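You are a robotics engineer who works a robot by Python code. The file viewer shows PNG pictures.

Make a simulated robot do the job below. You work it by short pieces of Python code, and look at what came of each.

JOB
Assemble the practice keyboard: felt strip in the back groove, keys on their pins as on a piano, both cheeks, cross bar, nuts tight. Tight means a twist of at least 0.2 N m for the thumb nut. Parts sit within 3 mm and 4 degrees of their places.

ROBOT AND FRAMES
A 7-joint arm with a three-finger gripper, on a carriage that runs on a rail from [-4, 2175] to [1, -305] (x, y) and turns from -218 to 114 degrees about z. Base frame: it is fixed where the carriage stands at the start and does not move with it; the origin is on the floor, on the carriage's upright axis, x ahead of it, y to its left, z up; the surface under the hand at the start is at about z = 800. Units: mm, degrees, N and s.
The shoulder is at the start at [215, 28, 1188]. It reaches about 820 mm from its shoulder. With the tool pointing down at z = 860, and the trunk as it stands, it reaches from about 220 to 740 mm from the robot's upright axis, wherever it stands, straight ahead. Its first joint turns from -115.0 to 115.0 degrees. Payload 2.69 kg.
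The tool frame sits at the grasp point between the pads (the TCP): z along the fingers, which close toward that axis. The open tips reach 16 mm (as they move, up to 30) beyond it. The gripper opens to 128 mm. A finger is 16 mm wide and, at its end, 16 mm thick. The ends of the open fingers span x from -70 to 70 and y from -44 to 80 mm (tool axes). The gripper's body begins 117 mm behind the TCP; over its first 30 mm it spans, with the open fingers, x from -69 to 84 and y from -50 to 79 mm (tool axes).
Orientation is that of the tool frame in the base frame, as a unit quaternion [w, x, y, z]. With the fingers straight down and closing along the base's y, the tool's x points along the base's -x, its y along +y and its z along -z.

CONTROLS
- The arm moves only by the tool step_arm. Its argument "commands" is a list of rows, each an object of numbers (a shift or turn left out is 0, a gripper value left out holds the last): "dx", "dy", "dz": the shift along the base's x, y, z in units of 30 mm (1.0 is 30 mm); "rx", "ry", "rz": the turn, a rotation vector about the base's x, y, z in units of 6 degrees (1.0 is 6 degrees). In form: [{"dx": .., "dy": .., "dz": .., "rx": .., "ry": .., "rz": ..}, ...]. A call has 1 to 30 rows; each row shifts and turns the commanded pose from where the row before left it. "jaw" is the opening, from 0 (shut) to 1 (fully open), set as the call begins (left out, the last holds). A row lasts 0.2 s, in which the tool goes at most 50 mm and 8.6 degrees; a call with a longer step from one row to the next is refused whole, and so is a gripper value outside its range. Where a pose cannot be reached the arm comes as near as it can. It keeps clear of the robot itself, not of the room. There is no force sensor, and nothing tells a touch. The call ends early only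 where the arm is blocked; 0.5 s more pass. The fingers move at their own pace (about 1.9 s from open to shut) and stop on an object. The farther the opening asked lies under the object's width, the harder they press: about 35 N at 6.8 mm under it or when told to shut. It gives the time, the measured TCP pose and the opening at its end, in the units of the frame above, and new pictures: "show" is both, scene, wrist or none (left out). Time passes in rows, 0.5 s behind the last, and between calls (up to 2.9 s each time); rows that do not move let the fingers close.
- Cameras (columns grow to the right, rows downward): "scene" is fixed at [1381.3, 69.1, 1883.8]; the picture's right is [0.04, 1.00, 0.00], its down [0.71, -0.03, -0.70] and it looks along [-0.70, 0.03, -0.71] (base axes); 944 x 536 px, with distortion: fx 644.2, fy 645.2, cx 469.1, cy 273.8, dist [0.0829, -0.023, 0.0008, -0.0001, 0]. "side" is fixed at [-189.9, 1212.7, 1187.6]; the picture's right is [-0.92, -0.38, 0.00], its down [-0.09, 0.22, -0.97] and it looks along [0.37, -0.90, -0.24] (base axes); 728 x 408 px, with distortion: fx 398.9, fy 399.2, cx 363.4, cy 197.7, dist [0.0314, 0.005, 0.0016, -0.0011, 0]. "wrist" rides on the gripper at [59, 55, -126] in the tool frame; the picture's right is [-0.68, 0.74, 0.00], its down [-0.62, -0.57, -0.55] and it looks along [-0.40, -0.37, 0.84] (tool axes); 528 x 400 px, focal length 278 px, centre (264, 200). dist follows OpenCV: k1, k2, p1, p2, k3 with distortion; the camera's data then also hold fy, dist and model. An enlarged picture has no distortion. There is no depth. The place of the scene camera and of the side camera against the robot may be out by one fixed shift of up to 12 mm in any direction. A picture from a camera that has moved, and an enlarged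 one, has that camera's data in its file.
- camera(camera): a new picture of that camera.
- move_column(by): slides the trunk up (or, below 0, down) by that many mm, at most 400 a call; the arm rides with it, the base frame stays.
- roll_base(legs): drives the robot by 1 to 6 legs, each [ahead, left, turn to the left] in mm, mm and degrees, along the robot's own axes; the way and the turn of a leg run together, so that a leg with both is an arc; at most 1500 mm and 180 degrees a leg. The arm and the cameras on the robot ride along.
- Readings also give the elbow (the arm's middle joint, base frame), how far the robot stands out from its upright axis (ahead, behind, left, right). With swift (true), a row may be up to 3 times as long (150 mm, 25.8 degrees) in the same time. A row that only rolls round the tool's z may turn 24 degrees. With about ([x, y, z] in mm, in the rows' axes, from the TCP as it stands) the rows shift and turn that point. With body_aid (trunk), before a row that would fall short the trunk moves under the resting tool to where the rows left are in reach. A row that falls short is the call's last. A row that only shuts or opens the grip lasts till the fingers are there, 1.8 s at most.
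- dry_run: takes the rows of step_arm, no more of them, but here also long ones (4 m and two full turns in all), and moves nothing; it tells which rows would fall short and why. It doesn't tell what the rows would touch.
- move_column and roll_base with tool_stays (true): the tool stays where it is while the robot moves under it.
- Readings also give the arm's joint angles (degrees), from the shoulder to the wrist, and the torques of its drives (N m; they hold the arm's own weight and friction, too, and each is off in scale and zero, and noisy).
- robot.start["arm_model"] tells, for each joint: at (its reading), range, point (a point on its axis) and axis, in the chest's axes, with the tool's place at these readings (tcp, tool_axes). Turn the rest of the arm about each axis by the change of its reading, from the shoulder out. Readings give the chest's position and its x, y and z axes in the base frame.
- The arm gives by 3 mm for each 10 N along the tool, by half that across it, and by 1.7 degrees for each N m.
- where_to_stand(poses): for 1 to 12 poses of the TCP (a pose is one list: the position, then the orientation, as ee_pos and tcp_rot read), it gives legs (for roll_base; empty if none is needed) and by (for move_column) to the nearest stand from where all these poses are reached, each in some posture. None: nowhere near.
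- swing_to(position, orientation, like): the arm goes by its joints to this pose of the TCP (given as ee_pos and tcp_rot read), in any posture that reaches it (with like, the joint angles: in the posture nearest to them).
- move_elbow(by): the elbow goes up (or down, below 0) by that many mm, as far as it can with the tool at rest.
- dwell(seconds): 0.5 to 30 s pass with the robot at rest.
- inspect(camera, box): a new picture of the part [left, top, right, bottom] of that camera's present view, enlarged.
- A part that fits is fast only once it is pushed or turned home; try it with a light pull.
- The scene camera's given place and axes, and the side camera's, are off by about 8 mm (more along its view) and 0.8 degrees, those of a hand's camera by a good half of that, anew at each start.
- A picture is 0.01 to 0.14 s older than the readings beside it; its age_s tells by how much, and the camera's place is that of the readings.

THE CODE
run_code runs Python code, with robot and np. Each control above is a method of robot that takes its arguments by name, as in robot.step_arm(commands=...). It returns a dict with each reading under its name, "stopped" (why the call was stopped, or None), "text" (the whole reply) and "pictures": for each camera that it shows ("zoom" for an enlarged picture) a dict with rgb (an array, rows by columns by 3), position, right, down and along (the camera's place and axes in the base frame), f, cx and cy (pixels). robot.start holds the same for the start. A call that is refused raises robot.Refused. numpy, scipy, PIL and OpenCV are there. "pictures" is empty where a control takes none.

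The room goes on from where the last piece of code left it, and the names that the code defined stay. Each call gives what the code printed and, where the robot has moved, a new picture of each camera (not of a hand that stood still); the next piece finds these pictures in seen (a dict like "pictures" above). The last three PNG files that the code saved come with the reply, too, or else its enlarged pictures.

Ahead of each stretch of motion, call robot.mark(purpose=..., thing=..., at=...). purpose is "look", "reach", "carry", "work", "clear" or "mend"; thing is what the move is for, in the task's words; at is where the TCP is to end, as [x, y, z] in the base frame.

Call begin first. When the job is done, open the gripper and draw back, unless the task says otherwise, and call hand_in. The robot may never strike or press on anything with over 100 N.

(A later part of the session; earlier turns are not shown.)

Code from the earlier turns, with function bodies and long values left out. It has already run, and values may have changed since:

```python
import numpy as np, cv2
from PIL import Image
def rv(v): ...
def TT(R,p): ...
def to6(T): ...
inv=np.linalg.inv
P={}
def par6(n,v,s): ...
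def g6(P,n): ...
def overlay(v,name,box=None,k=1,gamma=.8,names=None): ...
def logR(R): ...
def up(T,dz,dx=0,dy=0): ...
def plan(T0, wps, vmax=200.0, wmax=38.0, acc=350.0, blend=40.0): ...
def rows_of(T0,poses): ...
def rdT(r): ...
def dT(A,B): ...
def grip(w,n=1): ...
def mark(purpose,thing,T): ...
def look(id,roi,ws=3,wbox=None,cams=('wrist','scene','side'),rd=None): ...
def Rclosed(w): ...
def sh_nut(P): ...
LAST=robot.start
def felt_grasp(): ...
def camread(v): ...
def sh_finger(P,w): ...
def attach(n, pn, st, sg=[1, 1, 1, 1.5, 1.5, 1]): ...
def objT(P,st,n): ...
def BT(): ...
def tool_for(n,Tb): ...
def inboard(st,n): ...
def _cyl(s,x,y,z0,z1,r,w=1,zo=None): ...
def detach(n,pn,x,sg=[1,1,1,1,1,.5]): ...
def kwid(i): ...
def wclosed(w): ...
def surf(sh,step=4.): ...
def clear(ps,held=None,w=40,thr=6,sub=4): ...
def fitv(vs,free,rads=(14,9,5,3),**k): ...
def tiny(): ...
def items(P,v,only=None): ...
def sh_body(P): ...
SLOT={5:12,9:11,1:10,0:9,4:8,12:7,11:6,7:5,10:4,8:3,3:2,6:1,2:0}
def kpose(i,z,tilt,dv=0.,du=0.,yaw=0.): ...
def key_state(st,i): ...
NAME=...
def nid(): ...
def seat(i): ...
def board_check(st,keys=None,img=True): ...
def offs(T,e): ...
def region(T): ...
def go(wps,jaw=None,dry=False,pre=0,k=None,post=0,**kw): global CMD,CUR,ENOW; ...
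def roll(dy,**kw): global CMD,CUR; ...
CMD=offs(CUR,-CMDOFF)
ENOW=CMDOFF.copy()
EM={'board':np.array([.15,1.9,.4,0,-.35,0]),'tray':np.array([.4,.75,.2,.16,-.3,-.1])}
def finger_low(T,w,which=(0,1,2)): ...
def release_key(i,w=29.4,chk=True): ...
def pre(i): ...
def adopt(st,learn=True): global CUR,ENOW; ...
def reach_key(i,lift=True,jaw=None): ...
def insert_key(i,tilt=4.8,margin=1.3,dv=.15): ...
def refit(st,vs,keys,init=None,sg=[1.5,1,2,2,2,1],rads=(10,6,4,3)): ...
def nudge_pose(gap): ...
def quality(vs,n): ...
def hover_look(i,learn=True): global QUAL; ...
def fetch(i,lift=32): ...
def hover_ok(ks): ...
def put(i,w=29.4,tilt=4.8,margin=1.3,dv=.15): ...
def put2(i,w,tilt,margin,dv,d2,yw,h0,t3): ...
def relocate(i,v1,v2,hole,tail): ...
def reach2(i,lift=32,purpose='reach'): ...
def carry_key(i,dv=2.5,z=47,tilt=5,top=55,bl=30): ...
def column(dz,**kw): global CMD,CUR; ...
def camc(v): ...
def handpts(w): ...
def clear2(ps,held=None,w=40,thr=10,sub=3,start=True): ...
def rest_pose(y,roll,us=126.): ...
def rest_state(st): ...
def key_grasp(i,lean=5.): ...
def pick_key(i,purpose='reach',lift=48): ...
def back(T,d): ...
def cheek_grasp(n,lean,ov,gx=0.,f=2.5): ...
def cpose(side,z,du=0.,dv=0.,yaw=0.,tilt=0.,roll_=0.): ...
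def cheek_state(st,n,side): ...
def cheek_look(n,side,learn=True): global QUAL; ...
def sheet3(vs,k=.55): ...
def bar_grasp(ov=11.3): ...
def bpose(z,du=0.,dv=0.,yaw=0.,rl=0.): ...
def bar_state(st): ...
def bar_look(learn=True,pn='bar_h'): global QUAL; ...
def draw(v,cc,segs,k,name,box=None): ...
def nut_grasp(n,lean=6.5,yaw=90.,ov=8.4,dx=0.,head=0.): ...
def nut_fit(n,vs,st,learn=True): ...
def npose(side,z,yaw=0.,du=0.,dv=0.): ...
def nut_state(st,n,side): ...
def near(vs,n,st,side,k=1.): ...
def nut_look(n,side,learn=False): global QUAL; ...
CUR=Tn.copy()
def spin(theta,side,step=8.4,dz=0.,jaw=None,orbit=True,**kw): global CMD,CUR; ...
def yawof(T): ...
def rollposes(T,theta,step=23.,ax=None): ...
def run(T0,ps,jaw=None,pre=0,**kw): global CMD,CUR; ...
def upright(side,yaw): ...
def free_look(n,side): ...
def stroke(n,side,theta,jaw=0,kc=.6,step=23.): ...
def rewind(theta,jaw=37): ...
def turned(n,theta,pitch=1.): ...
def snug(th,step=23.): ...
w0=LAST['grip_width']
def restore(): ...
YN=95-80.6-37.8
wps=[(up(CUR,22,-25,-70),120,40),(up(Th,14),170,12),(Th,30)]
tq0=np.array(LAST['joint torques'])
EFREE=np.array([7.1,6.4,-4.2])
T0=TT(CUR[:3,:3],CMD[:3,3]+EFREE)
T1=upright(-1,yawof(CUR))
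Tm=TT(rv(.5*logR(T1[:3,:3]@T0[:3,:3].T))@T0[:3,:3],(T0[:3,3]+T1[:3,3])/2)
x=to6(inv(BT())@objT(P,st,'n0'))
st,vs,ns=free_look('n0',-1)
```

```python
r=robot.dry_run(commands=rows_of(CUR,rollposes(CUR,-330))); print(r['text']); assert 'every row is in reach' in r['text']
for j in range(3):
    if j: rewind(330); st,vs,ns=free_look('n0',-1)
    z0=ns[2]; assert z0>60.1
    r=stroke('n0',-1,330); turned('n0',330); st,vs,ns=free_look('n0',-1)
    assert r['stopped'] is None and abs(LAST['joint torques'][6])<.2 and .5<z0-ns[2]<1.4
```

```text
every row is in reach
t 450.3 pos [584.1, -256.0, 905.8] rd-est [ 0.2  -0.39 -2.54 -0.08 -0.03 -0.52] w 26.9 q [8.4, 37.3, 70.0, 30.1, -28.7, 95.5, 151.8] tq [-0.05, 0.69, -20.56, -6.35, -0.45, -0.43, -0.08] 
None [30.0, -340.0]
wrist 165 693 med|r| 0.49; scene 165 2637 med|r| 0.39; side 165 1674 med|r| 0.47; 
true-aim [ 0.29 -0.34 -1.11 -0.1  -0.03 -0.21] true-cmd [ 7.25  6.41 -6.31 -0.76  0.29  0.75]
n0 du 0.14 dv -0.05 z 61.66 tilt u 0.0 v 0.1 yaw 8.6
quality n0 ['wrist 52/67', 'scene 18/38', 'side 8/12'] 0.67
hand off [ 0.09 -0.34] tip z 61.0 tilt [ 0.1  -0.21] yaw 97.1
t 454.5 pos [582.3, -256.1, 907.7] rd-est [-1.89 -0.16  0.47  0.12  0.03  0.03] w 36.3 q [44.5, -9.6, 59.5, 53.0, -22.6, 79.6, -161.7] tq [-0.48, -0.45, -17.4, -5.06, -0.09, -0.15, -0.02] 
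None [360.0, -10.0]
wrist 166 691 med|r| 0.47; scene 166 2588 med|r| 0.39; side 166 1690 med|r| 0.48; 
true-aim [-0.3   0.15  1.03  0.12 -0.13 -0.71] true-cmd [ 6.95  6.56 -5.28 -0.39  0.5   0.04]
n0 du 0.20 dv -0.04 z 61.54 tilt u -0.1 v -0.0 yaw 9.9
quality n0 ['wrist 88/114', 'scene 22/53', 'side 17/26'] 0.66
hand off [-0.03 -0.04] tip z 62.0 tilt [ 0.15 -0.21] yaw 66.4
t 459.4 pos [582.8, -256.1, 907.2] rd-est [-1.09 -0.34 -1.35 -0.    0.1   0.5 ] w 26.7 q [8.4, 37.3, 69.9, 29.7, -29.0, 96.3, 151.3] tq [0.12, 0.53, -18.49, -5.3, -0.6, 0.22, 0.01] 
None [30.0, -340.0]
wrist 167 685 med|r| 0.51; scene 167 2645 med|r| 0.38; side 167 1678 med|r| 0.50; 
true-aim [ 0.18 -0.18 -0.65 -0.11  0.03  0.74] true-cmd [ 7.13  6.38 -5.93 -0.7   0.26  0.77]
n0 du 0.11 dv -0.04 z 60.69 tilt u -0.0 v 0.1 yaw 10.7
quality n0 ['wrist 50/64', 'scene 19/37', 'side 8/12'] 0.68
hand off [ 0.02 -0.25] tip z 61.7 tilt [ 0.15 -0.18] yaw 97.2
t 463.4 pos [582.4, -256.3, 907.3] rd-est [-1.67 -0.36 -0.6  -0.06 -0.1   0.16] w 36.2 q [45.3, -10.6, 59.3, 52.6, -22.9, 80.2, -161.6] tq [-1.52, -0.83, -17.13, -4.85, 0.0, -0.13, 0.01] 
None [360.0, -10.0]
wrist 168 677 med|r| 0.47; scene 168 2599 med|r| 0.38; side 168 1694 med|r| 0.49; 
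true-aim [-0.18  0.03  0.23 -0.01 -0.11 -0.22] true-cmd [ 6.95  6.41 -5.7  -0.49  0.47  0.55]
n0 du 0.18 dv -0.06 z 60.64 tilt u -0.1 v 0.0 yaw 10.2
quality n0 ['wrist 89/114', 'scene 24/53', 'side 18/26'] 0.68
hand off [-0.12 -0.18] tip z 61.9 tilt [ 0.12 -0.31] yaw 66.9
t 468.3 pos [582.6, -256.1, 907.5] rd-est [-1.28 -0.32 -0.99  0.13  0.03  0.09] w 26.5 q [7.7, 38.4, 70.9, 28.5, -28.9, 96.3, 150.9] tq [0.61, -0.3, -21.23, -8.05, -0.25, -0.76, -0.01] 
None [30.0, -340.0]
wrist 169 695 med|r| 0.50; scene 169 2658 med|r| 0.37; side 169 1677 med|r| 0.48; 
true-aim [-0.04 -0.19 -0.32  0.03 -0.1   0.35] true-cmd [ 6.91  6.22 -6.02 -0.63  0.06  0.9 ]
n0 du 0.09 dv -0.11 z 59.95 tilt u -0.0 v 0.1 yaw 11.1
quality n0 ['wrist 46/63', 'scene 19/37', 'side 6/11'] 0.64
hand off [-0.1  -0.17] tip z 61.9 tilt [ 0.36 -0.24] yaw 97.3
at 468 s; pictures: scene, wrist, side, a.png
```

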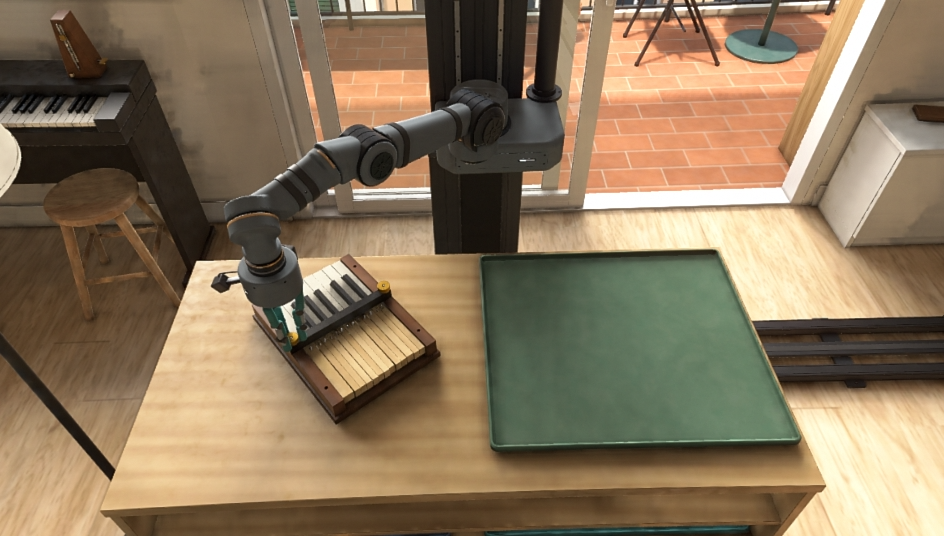

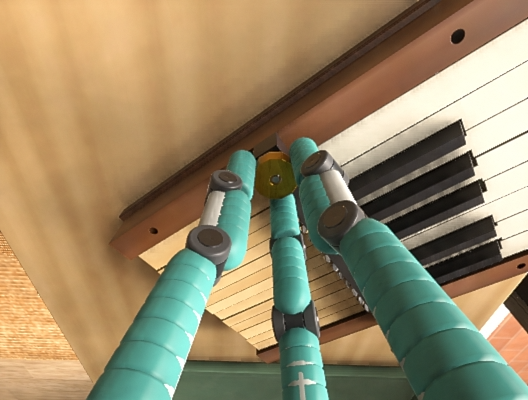

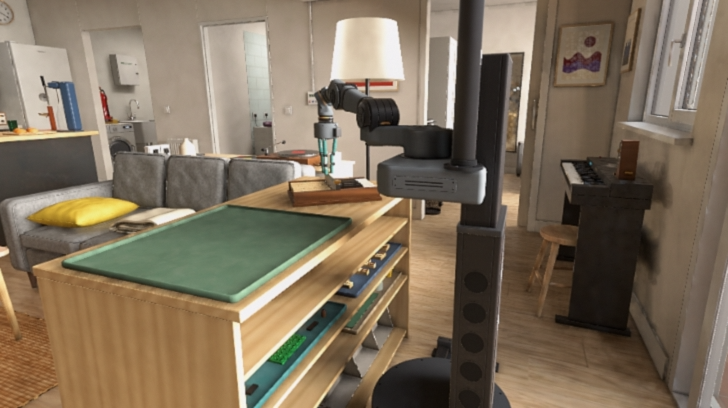

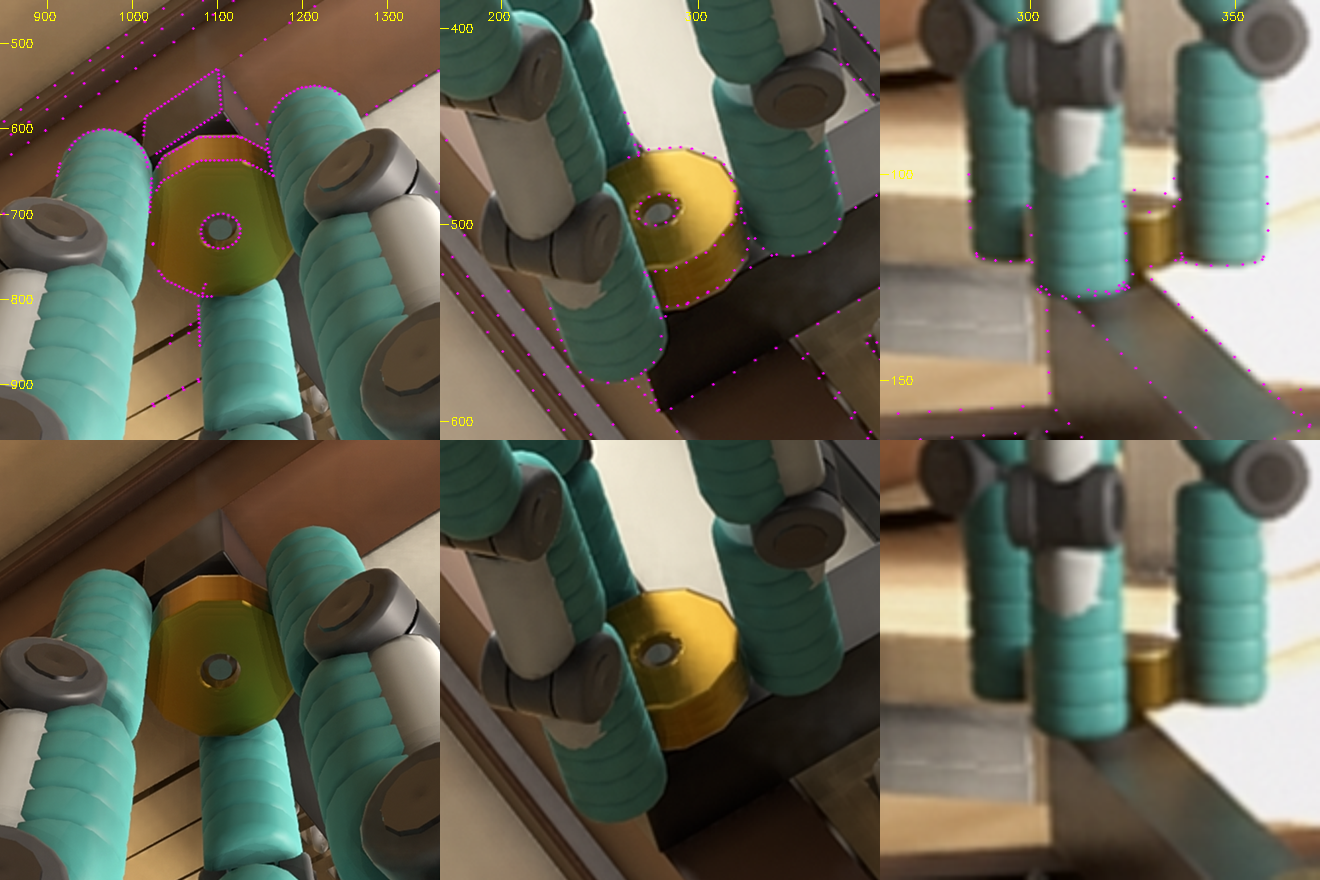

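```python
rewind(330); st,vs,ns=free_look('n0',-1); z0=ns[2]
stroke('n0',-1,215); turned('n0',215); tot=215
while abs(LAST['joint torques'][6]+.04)<.15 and tot<330:
    snug(20); tot+=20; turned('n0',20)
print('total',tot); st,vs,ns=free_look('n0',-1)
```

```text
t 472.3 pos [583.4, -257.6, 908.6] rd-est [-0.44 -1.63  0.42  0.07  0.04 -0.13] w 36.4 q [44.9, -10.0, 59.7, 52.5, -22.7, 79.9, -161.7] tq [-0.84, -0.64, -16.68, -5.25, -0.06, 0.08, -0.1] 
None [360.0, -10.0]
wrist 170 682 med|r| 0.48; scene 170 2600 med|r| 0.38; side 170 1685 med|r| 0.48; 
true-aim [ 0.37 -0.56  1.31  0.08  0.05 -0.49] true-cmd [ 7.28  5.66 -4.7  -0.43  0.41  0.41]
n0 du 0.18 dv -0.07 z 59.74 tilt u -0.2 v -0.0 yaw 10.7
quality n0 ['wrist 91/112', 'scene 20/51', 'side 17/26'] 0.68
hand off [-0.21 -0.86] tip z 63.3 tilt [ 0.2 -0.3] yaw 66.8
t 476.2 pos [584.6, -256.6, 906.1] rd-est [ 0.6  -0.55 -2.94 -0.   -0.02  0.3 ] w 26.4 q [20.5, 22.0, 63.0, 45.9, -24.3, 84.6, 44.0] tq [-0.89, 0.14, -19.17, -6.56, -0.2, -0.44, -0.05] 
None [140.0, -220.0]
t 476.8 pos [584.5, -256.7, 906.1] rd-est [ 0.5  -0.65 -2.94  0.02 -0.07  0.21] w 26.4 q [18.1, 25.2, 63.8, 44.2, -24.7, 85.8, 62.8] tq [-0.11, 0.06, -20.51, -7.09, -0.04, -0.5, -0.02] 
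None [120.0, -240.0]
t 477.6 pos [584.4, -256.6, 906.0] rd-est [ 0.4  -0.55 -3.04 -0.11 -0.04  0.54] w 26.4 q [15.7, 28.2, 64.7, 42.2, -25.1, 87.0, 81.3] tq [-1.76, -0.68, -20.18, -6.61, 0.59, 0.01, -0.01] 
None [100.0, -260.0]
t 478.2 pos [584.4, -256.6, 906.2] rd-est [ 0.4  -0.55 -2.84  0.01  0.17  0.74] w 26.0 q [14.0, 30.4, 65.9, 39.5, -25.9, 89.0, 100.0] tq [-0.63, -0.79, -20.16, -7.03, 0.19, -0.15, 0.19] 
None [80.0, -280.0]
total 275
wrist 171 1366 med|r| 0.43; scene 171 2682 med|r| 0.36; side 171 1685 med|r| 0.50; 
true-aim [ 0.2   0.02 -1.55 -0.01  0.08  0.95] true-cmd [ 7.48  5.67 -6.25 -0.45 -0.32  1.36]
n0 du 0.13 dv 0.01 z 58.85 tilt u -0.0 v 0.1 yaw 12.1
quality n0 ['wrist 43/64', 'scene 5/19', 'side 14/22'] 0.59
hand off [ 0.1  -0.24] tip z 61.3 tilt [0.24 0.22] yaw 152.8
at 478 s; pictures: scene, wrist, side, a.png
```

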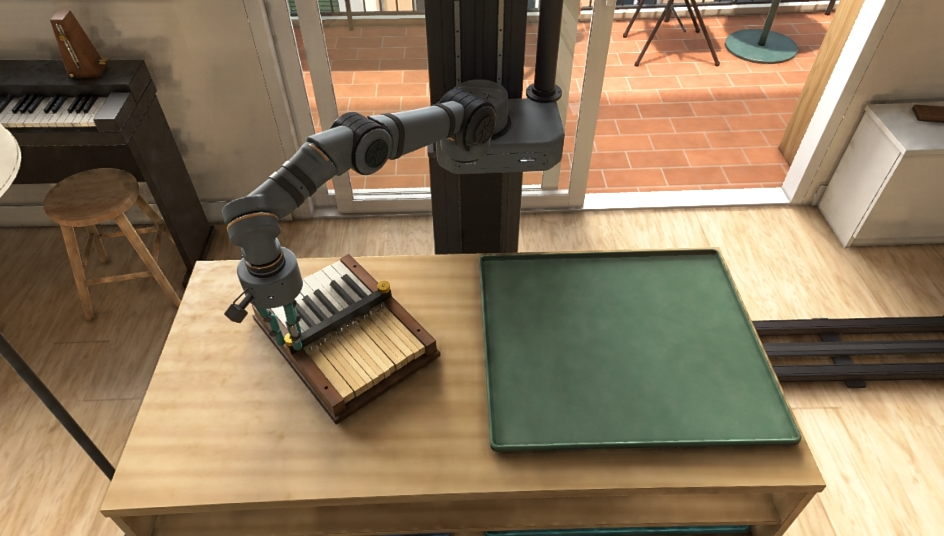

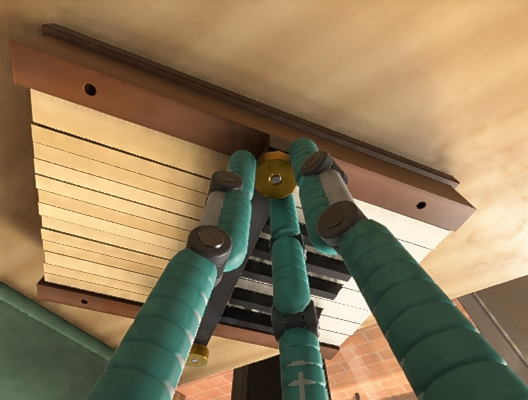

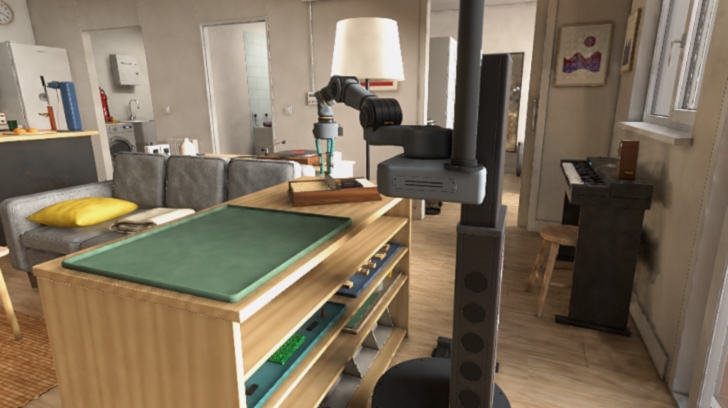

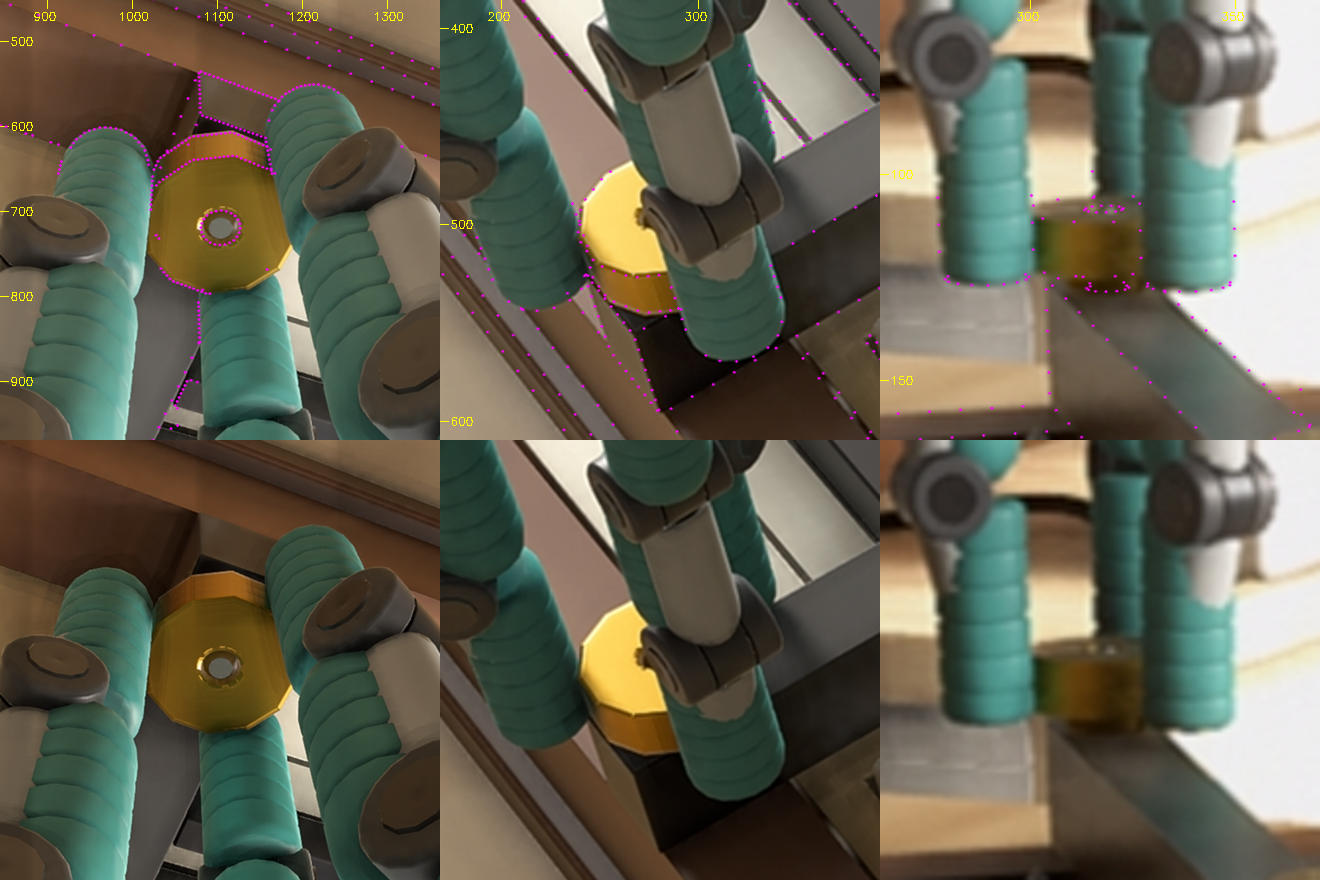

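```python
snug(12); turned('n0',10); st,vs,ns=free_look('n0',-1); print((yawof(CUR)-ns[5])%30)
```

```text
t 478.7 pos [584.5, -256.5, 906.4] rd-est [ 0.3  -0.47 -1.09 -0.08  0.12  0.32] w 26.0 q [13.1, 31.4, 66.7, 37.8, -26.5, 90.2, 110.9] tq [-1.83, -0.7, -20.6, -7.06, 0.74, -0.1, 0.38] 
None [70.0, -290.0]
wrist 172 1137 med|r| 0.47; scene 172 2670 med|r| 0.37; side 172 1678 med|r| 0.50; 
true-aim [ 0.03  0.16  0.33 -0.07  0.14  0.76] true-cmd [ 7.52  5.84 -5.91 -0.57 -0.07  2.13]
n0 du 0.11 dv 0.06 z 58.87 tilt u 0.0 v 0.1 yaw 8.5
quality n0 ['wrist 42/64', 'scene 10/14', 'side 12/22'] 0.64
hand off [ 0.18 -0.13] tip z 61.6 tilt [0.12 0.21] yaw 141.5
13.05866459551632
at 479 s; pictures: scene, wrist, side, a.png
```

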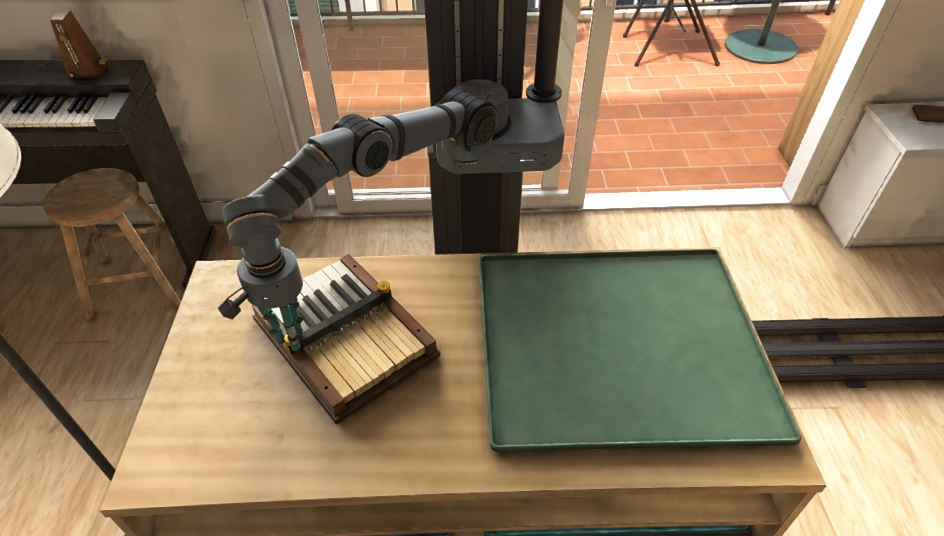

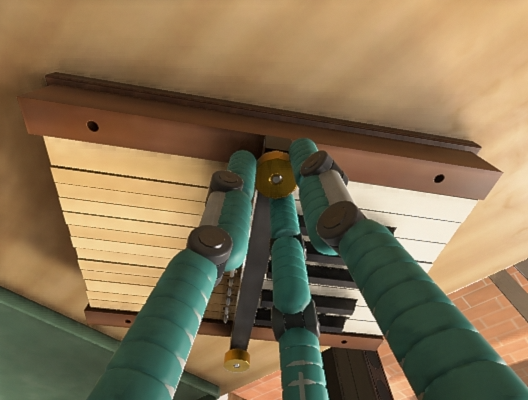

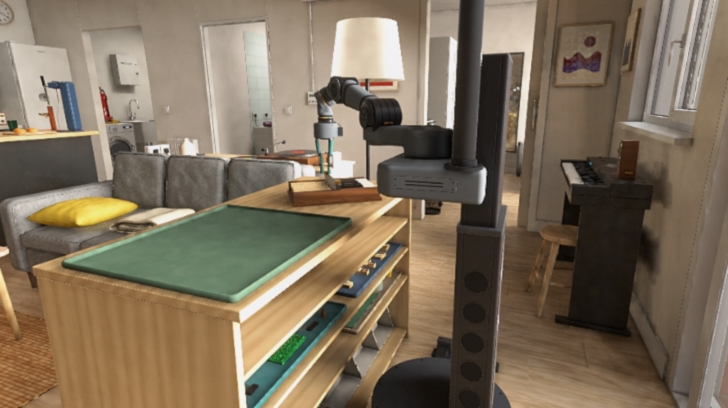

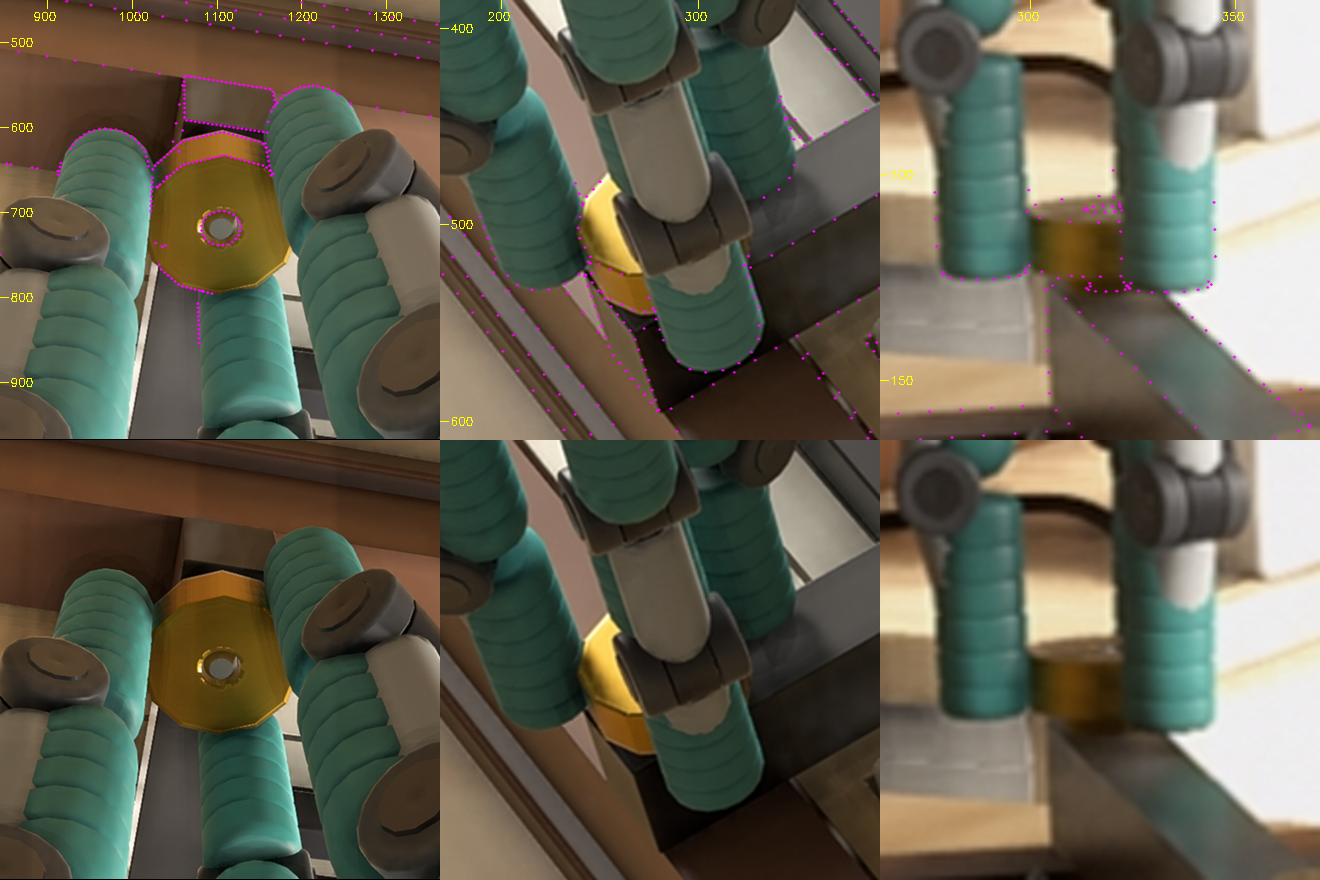

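```python
Tend=TT(CUR[:3,:3],[515,-185,1065])
wps=[(up(CUR,45),90,20),(Tend,160)]
ps=plan(CUR,wps); print(len(ps),clear2(ps,w=64,thr=15))
for q in EM: EM[q]=np.r_[7.1,6.3,-5.2,ENOW[3:5],.75]
_=go(wps,dry=True)
mark('clear','thumb nut',Tend); grip(64); go(wps)
st,vs=look(nid(),['F','board'],wbox=[0,0,528,400]); fitv(vs,[]); adopt(st)
Image.fromarray(vs[1]['m']['rgb']).save('b.png'); overlay(vs[0],'a.png',k=.7)
```

```text
10 {'fing-bar': '5.2@3%'}
10 rows; every row is in reach
t 479.6 pos [584.0, -256.8, 908.4] rd-est [-0.23 -0.93  0.57 -0.01 -0.14 -1.48] w 63.6 q [13.2, 31.3, 66.6, 37.5, -26.6, 90.5, 111.8] tq [-0.64, -0.52, -17.11, -5.03, -0.18, -0.06, -0.05] 
10 rows t 482.1 pos [513.4, -184.7, 1064.2] rd-est [-1.6   0.3  -0.8  -0.24 -0.26  0.12] w 63.6 q [-1.2, 49.3, 37.0, 59.9, -30.5, 99.9, 102.5] tq [-0.33, -0.77, -14.04, -5.48, -0.23, 0.03, -0.07] 
wrist 173 2329 med|r| 0.36; scene 173 3002 med|r| 0.33; side 173 1711 med|r| 0.48; 
true-aim [-0.98  0.58 -0.76 -0.11 -0.27  0.08] true-cmd [ 6.12  6.88 -5.96 -0.68 -0.34  0.83]
at 482 s; pictures: scene, wrist, side, b.png, a.png
```

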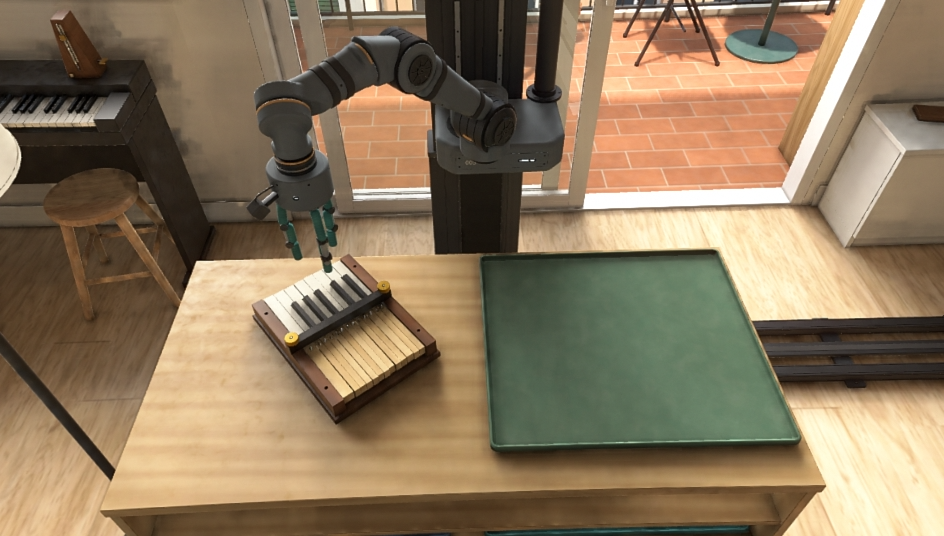

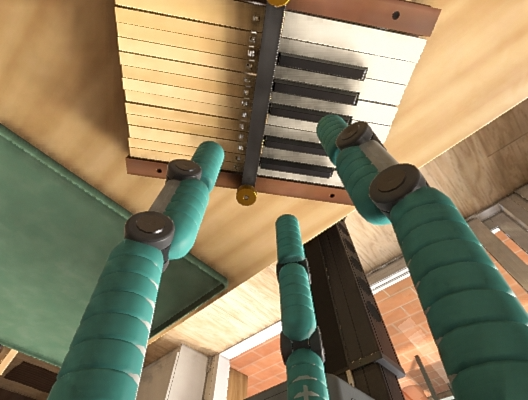

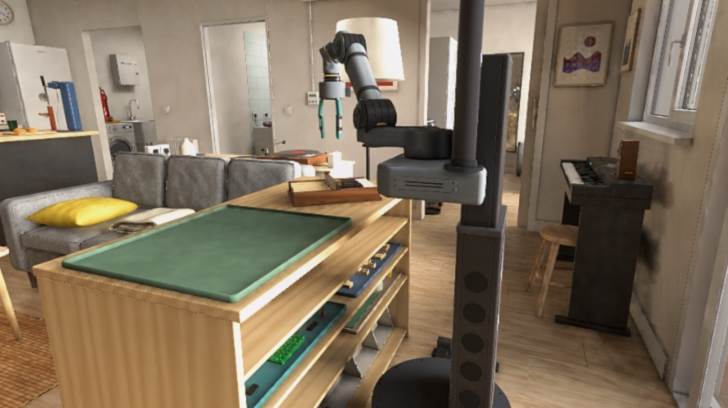

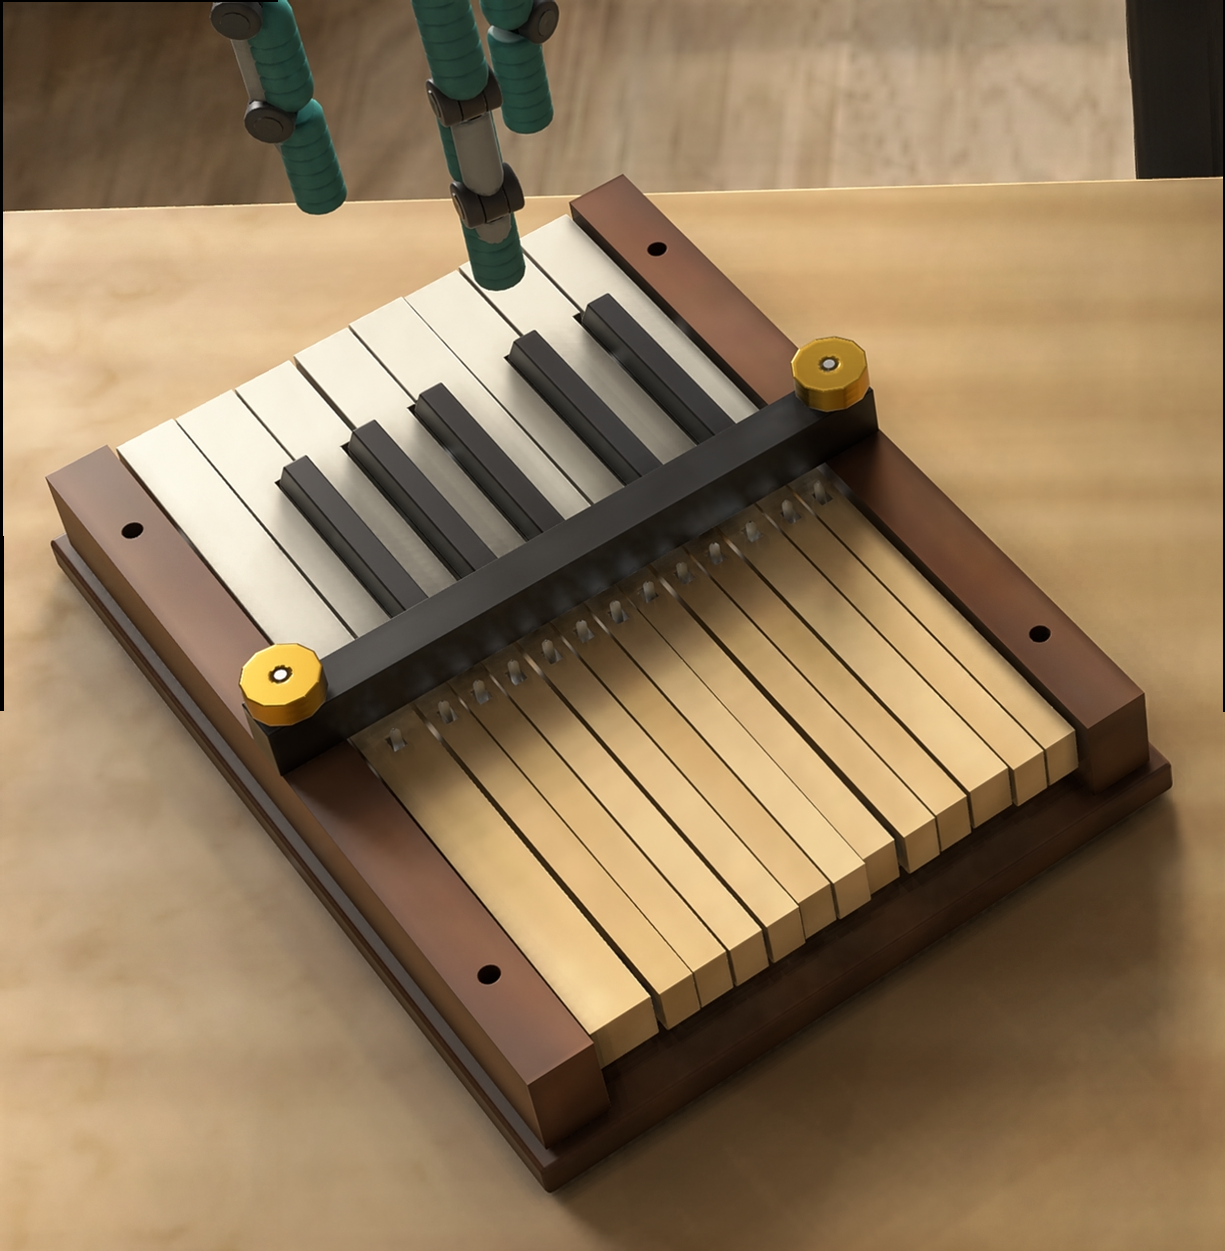

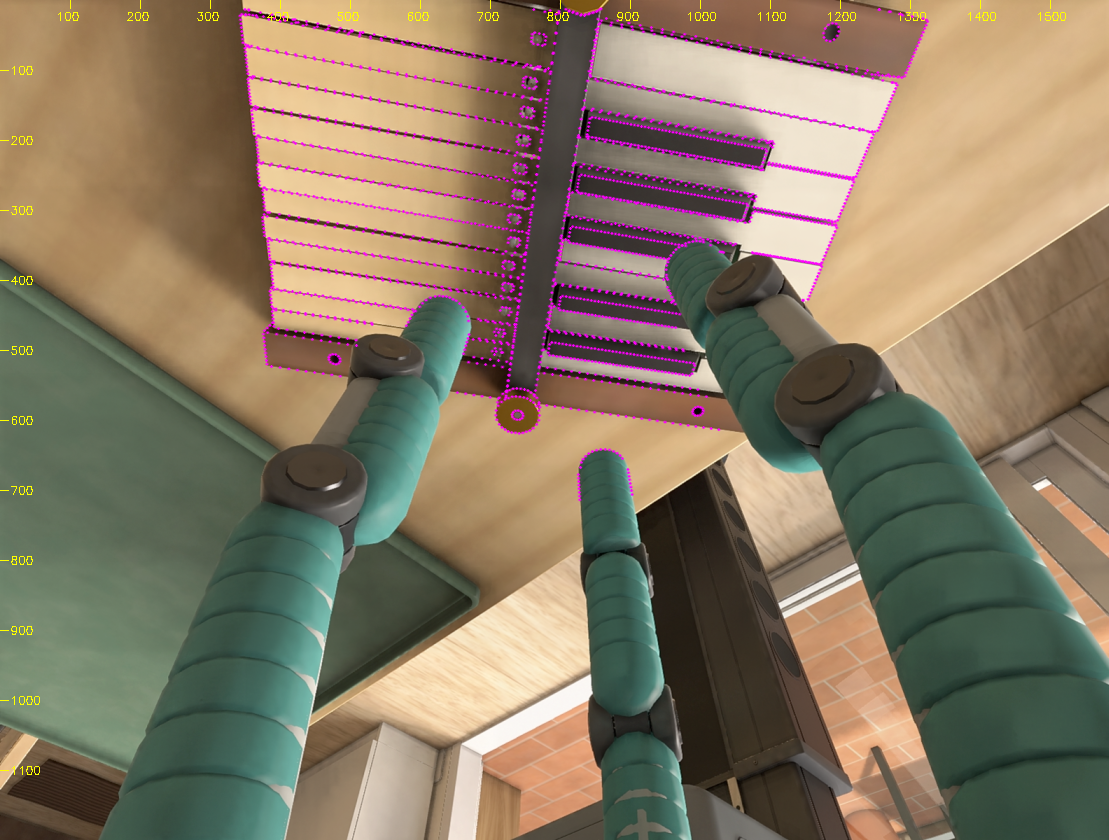

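```python
names=['k%d_b'%i for i in range(13)]+['cA_b','cB_b','bar_b','n0_b','n1_b']
for n,s in (('n0',-1),('n1',1)): x=g6(P,n+'_b'); par6(n+'_b',x,[1,1,1,1,1,4])
sd=fitv(vs,names,rads=(5,3,3))
for i in sorted(range(13),key=lambda j:SLOT[j]): print(NAME[i],end=': '); key_state(st,i)
cheek_state(st,'cB',1); cheek_state(st,'cA',-1); bar_state(st); nut_state(st,'n1',1); nut_state(st,'n0',-1); print('felt',g6(P,'felt_b'))
z=robot.inspect(camera='side',box=[280,160,390,222])['pictures']['zoom']['rgb']; Image.fromarray(z).save('a.png')
```

```text
wrist 173 2337 med|r| 0.28; scene 173 2995 med|r| 0.24; side 173 1723 med|r| 0.53; 
low C key: k2 hole du 0.90 dv 0.13 z 12.89 | front dv -0.29 z 13.07 | tail dv 0.52 z 12.72 | roll -0.24 tilt -0.07 yaw 0.16
C sharp key: k4 hole du 1.02 dv -0.09 z 13.04 | front dv -0.67 z 13.34 | tail dv 0.66 z 12.65 | roll -0.64 tilt -0.16 yaw 0.31
D key: k3 hole du -0.96 dv 0.34 z 12.77 | front dv -0.34 z 12.98 | tail dv 0.96 z 12.58 | roll -0.40 tilt -0.08 yaw 0.25
D sharp key: k6 hole du -0.28 dv -0.37 z 12.90 | front dv -0.94 z 13.11 | tail dv 0.37 z 12.62 | roll -1.17 tilt -0.11 yaw 0.30
E key: k10 hole du 0.41 dv 0.18 z 13.12 | front dv -0.46 z 13.46 | tail dv 0.75 z 12.81 | roll 0.05 tilt -0.13 yaw 0.23
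F key: k7 hole du -0.93 dv -0.51 z 13.09 | front dv -0.54 z 13.37 | tail dv -0.48 z 12.84 | roll 0.19 tilt -0.10 yaw 0.01
F sharp key: k11 hole du 0.73 dv -0.41 z 13.02 | front dv -0.33 z 13.23 | tail dv -0.52 z 12.74 | roll -1.17 tilt -0.11 yaw -0.04
G key: k12 hole du -0.08 dv 0.25 z 12.93 | front dv 0.57 z 13.21 | tail dv -0.03 z 12.69 | roll -0.41 tilt -0.10 yaw -0.12
G sharp key: k8 hole du 1.05 dv 0.07 z 12.88 | front dv -0.24 z 13.07 | tail dv 0.47 z 12.63 | roll -0.54 tilt -0.10 yaw 0.17
A key: k0 hole du 0.93 dv -0.29 z 12.94 | front dv -0.53 z 13.13 | tail dv -0.08 z 12.78 | roll -0.37 tilt -0.07 yaw 0.09
A sharp key: k1 hole du 0.51 dv -0.65 z 13.05 | front dv -0.96 z 13.22 | tail dv -0.25 z 12.82 | roll -1.48 tilt -0.09 yaw 0.16
B key: k9 hole du 0.72 dv 0.30 z 13.02 | front dv -0.17 z 13.34 | tail dv 0.73 z 12.73 | roll 0.07 tilt -0.12 yaw 0.18
top C key: k5 hole du -0.59 dv -0.31 z 12.87 | front dv 0.08 z 13.06 | tail dv -0.66 z 12.70 | roll -0.37 tilt -0.07 yaw -0.14
cB hole du -0.20 dv 0.08 z -0.05 | front dv -0.00 z -0.09 | back dv 0.16 z -0.02 | roll 0.03 pitch -0.02 yaw 0.04
cA hole du -0.38 dv -0.12 z -0.04 | front dv -0.22 z -0.17 | back dv -0.02 z 0.08 | roll -0.05 pitch -0.06 yaw 0.05
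bar left [-0.34 -0.7  37.  ] right [-0.47 -0.69 36.52] angles [ 0.13 -0.16 -0.03]
n1 du -0.08 dv -0.04 z 58.80 tilt u -0.6 v 0.5 yaw -13.5
n0 du 0.12 dv -0.12 z 58.87 tilt u -1.2 v 0.4 yaw 8.3
felt [126.37  -0.04   0.09  -0.1   -0.07   0.15]
at 482 s; pictures: a.png
```

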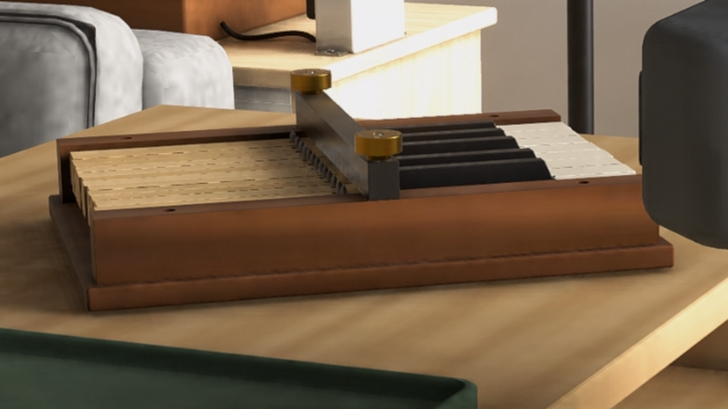

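Request:
hand_in()

```text
Handed in.
```

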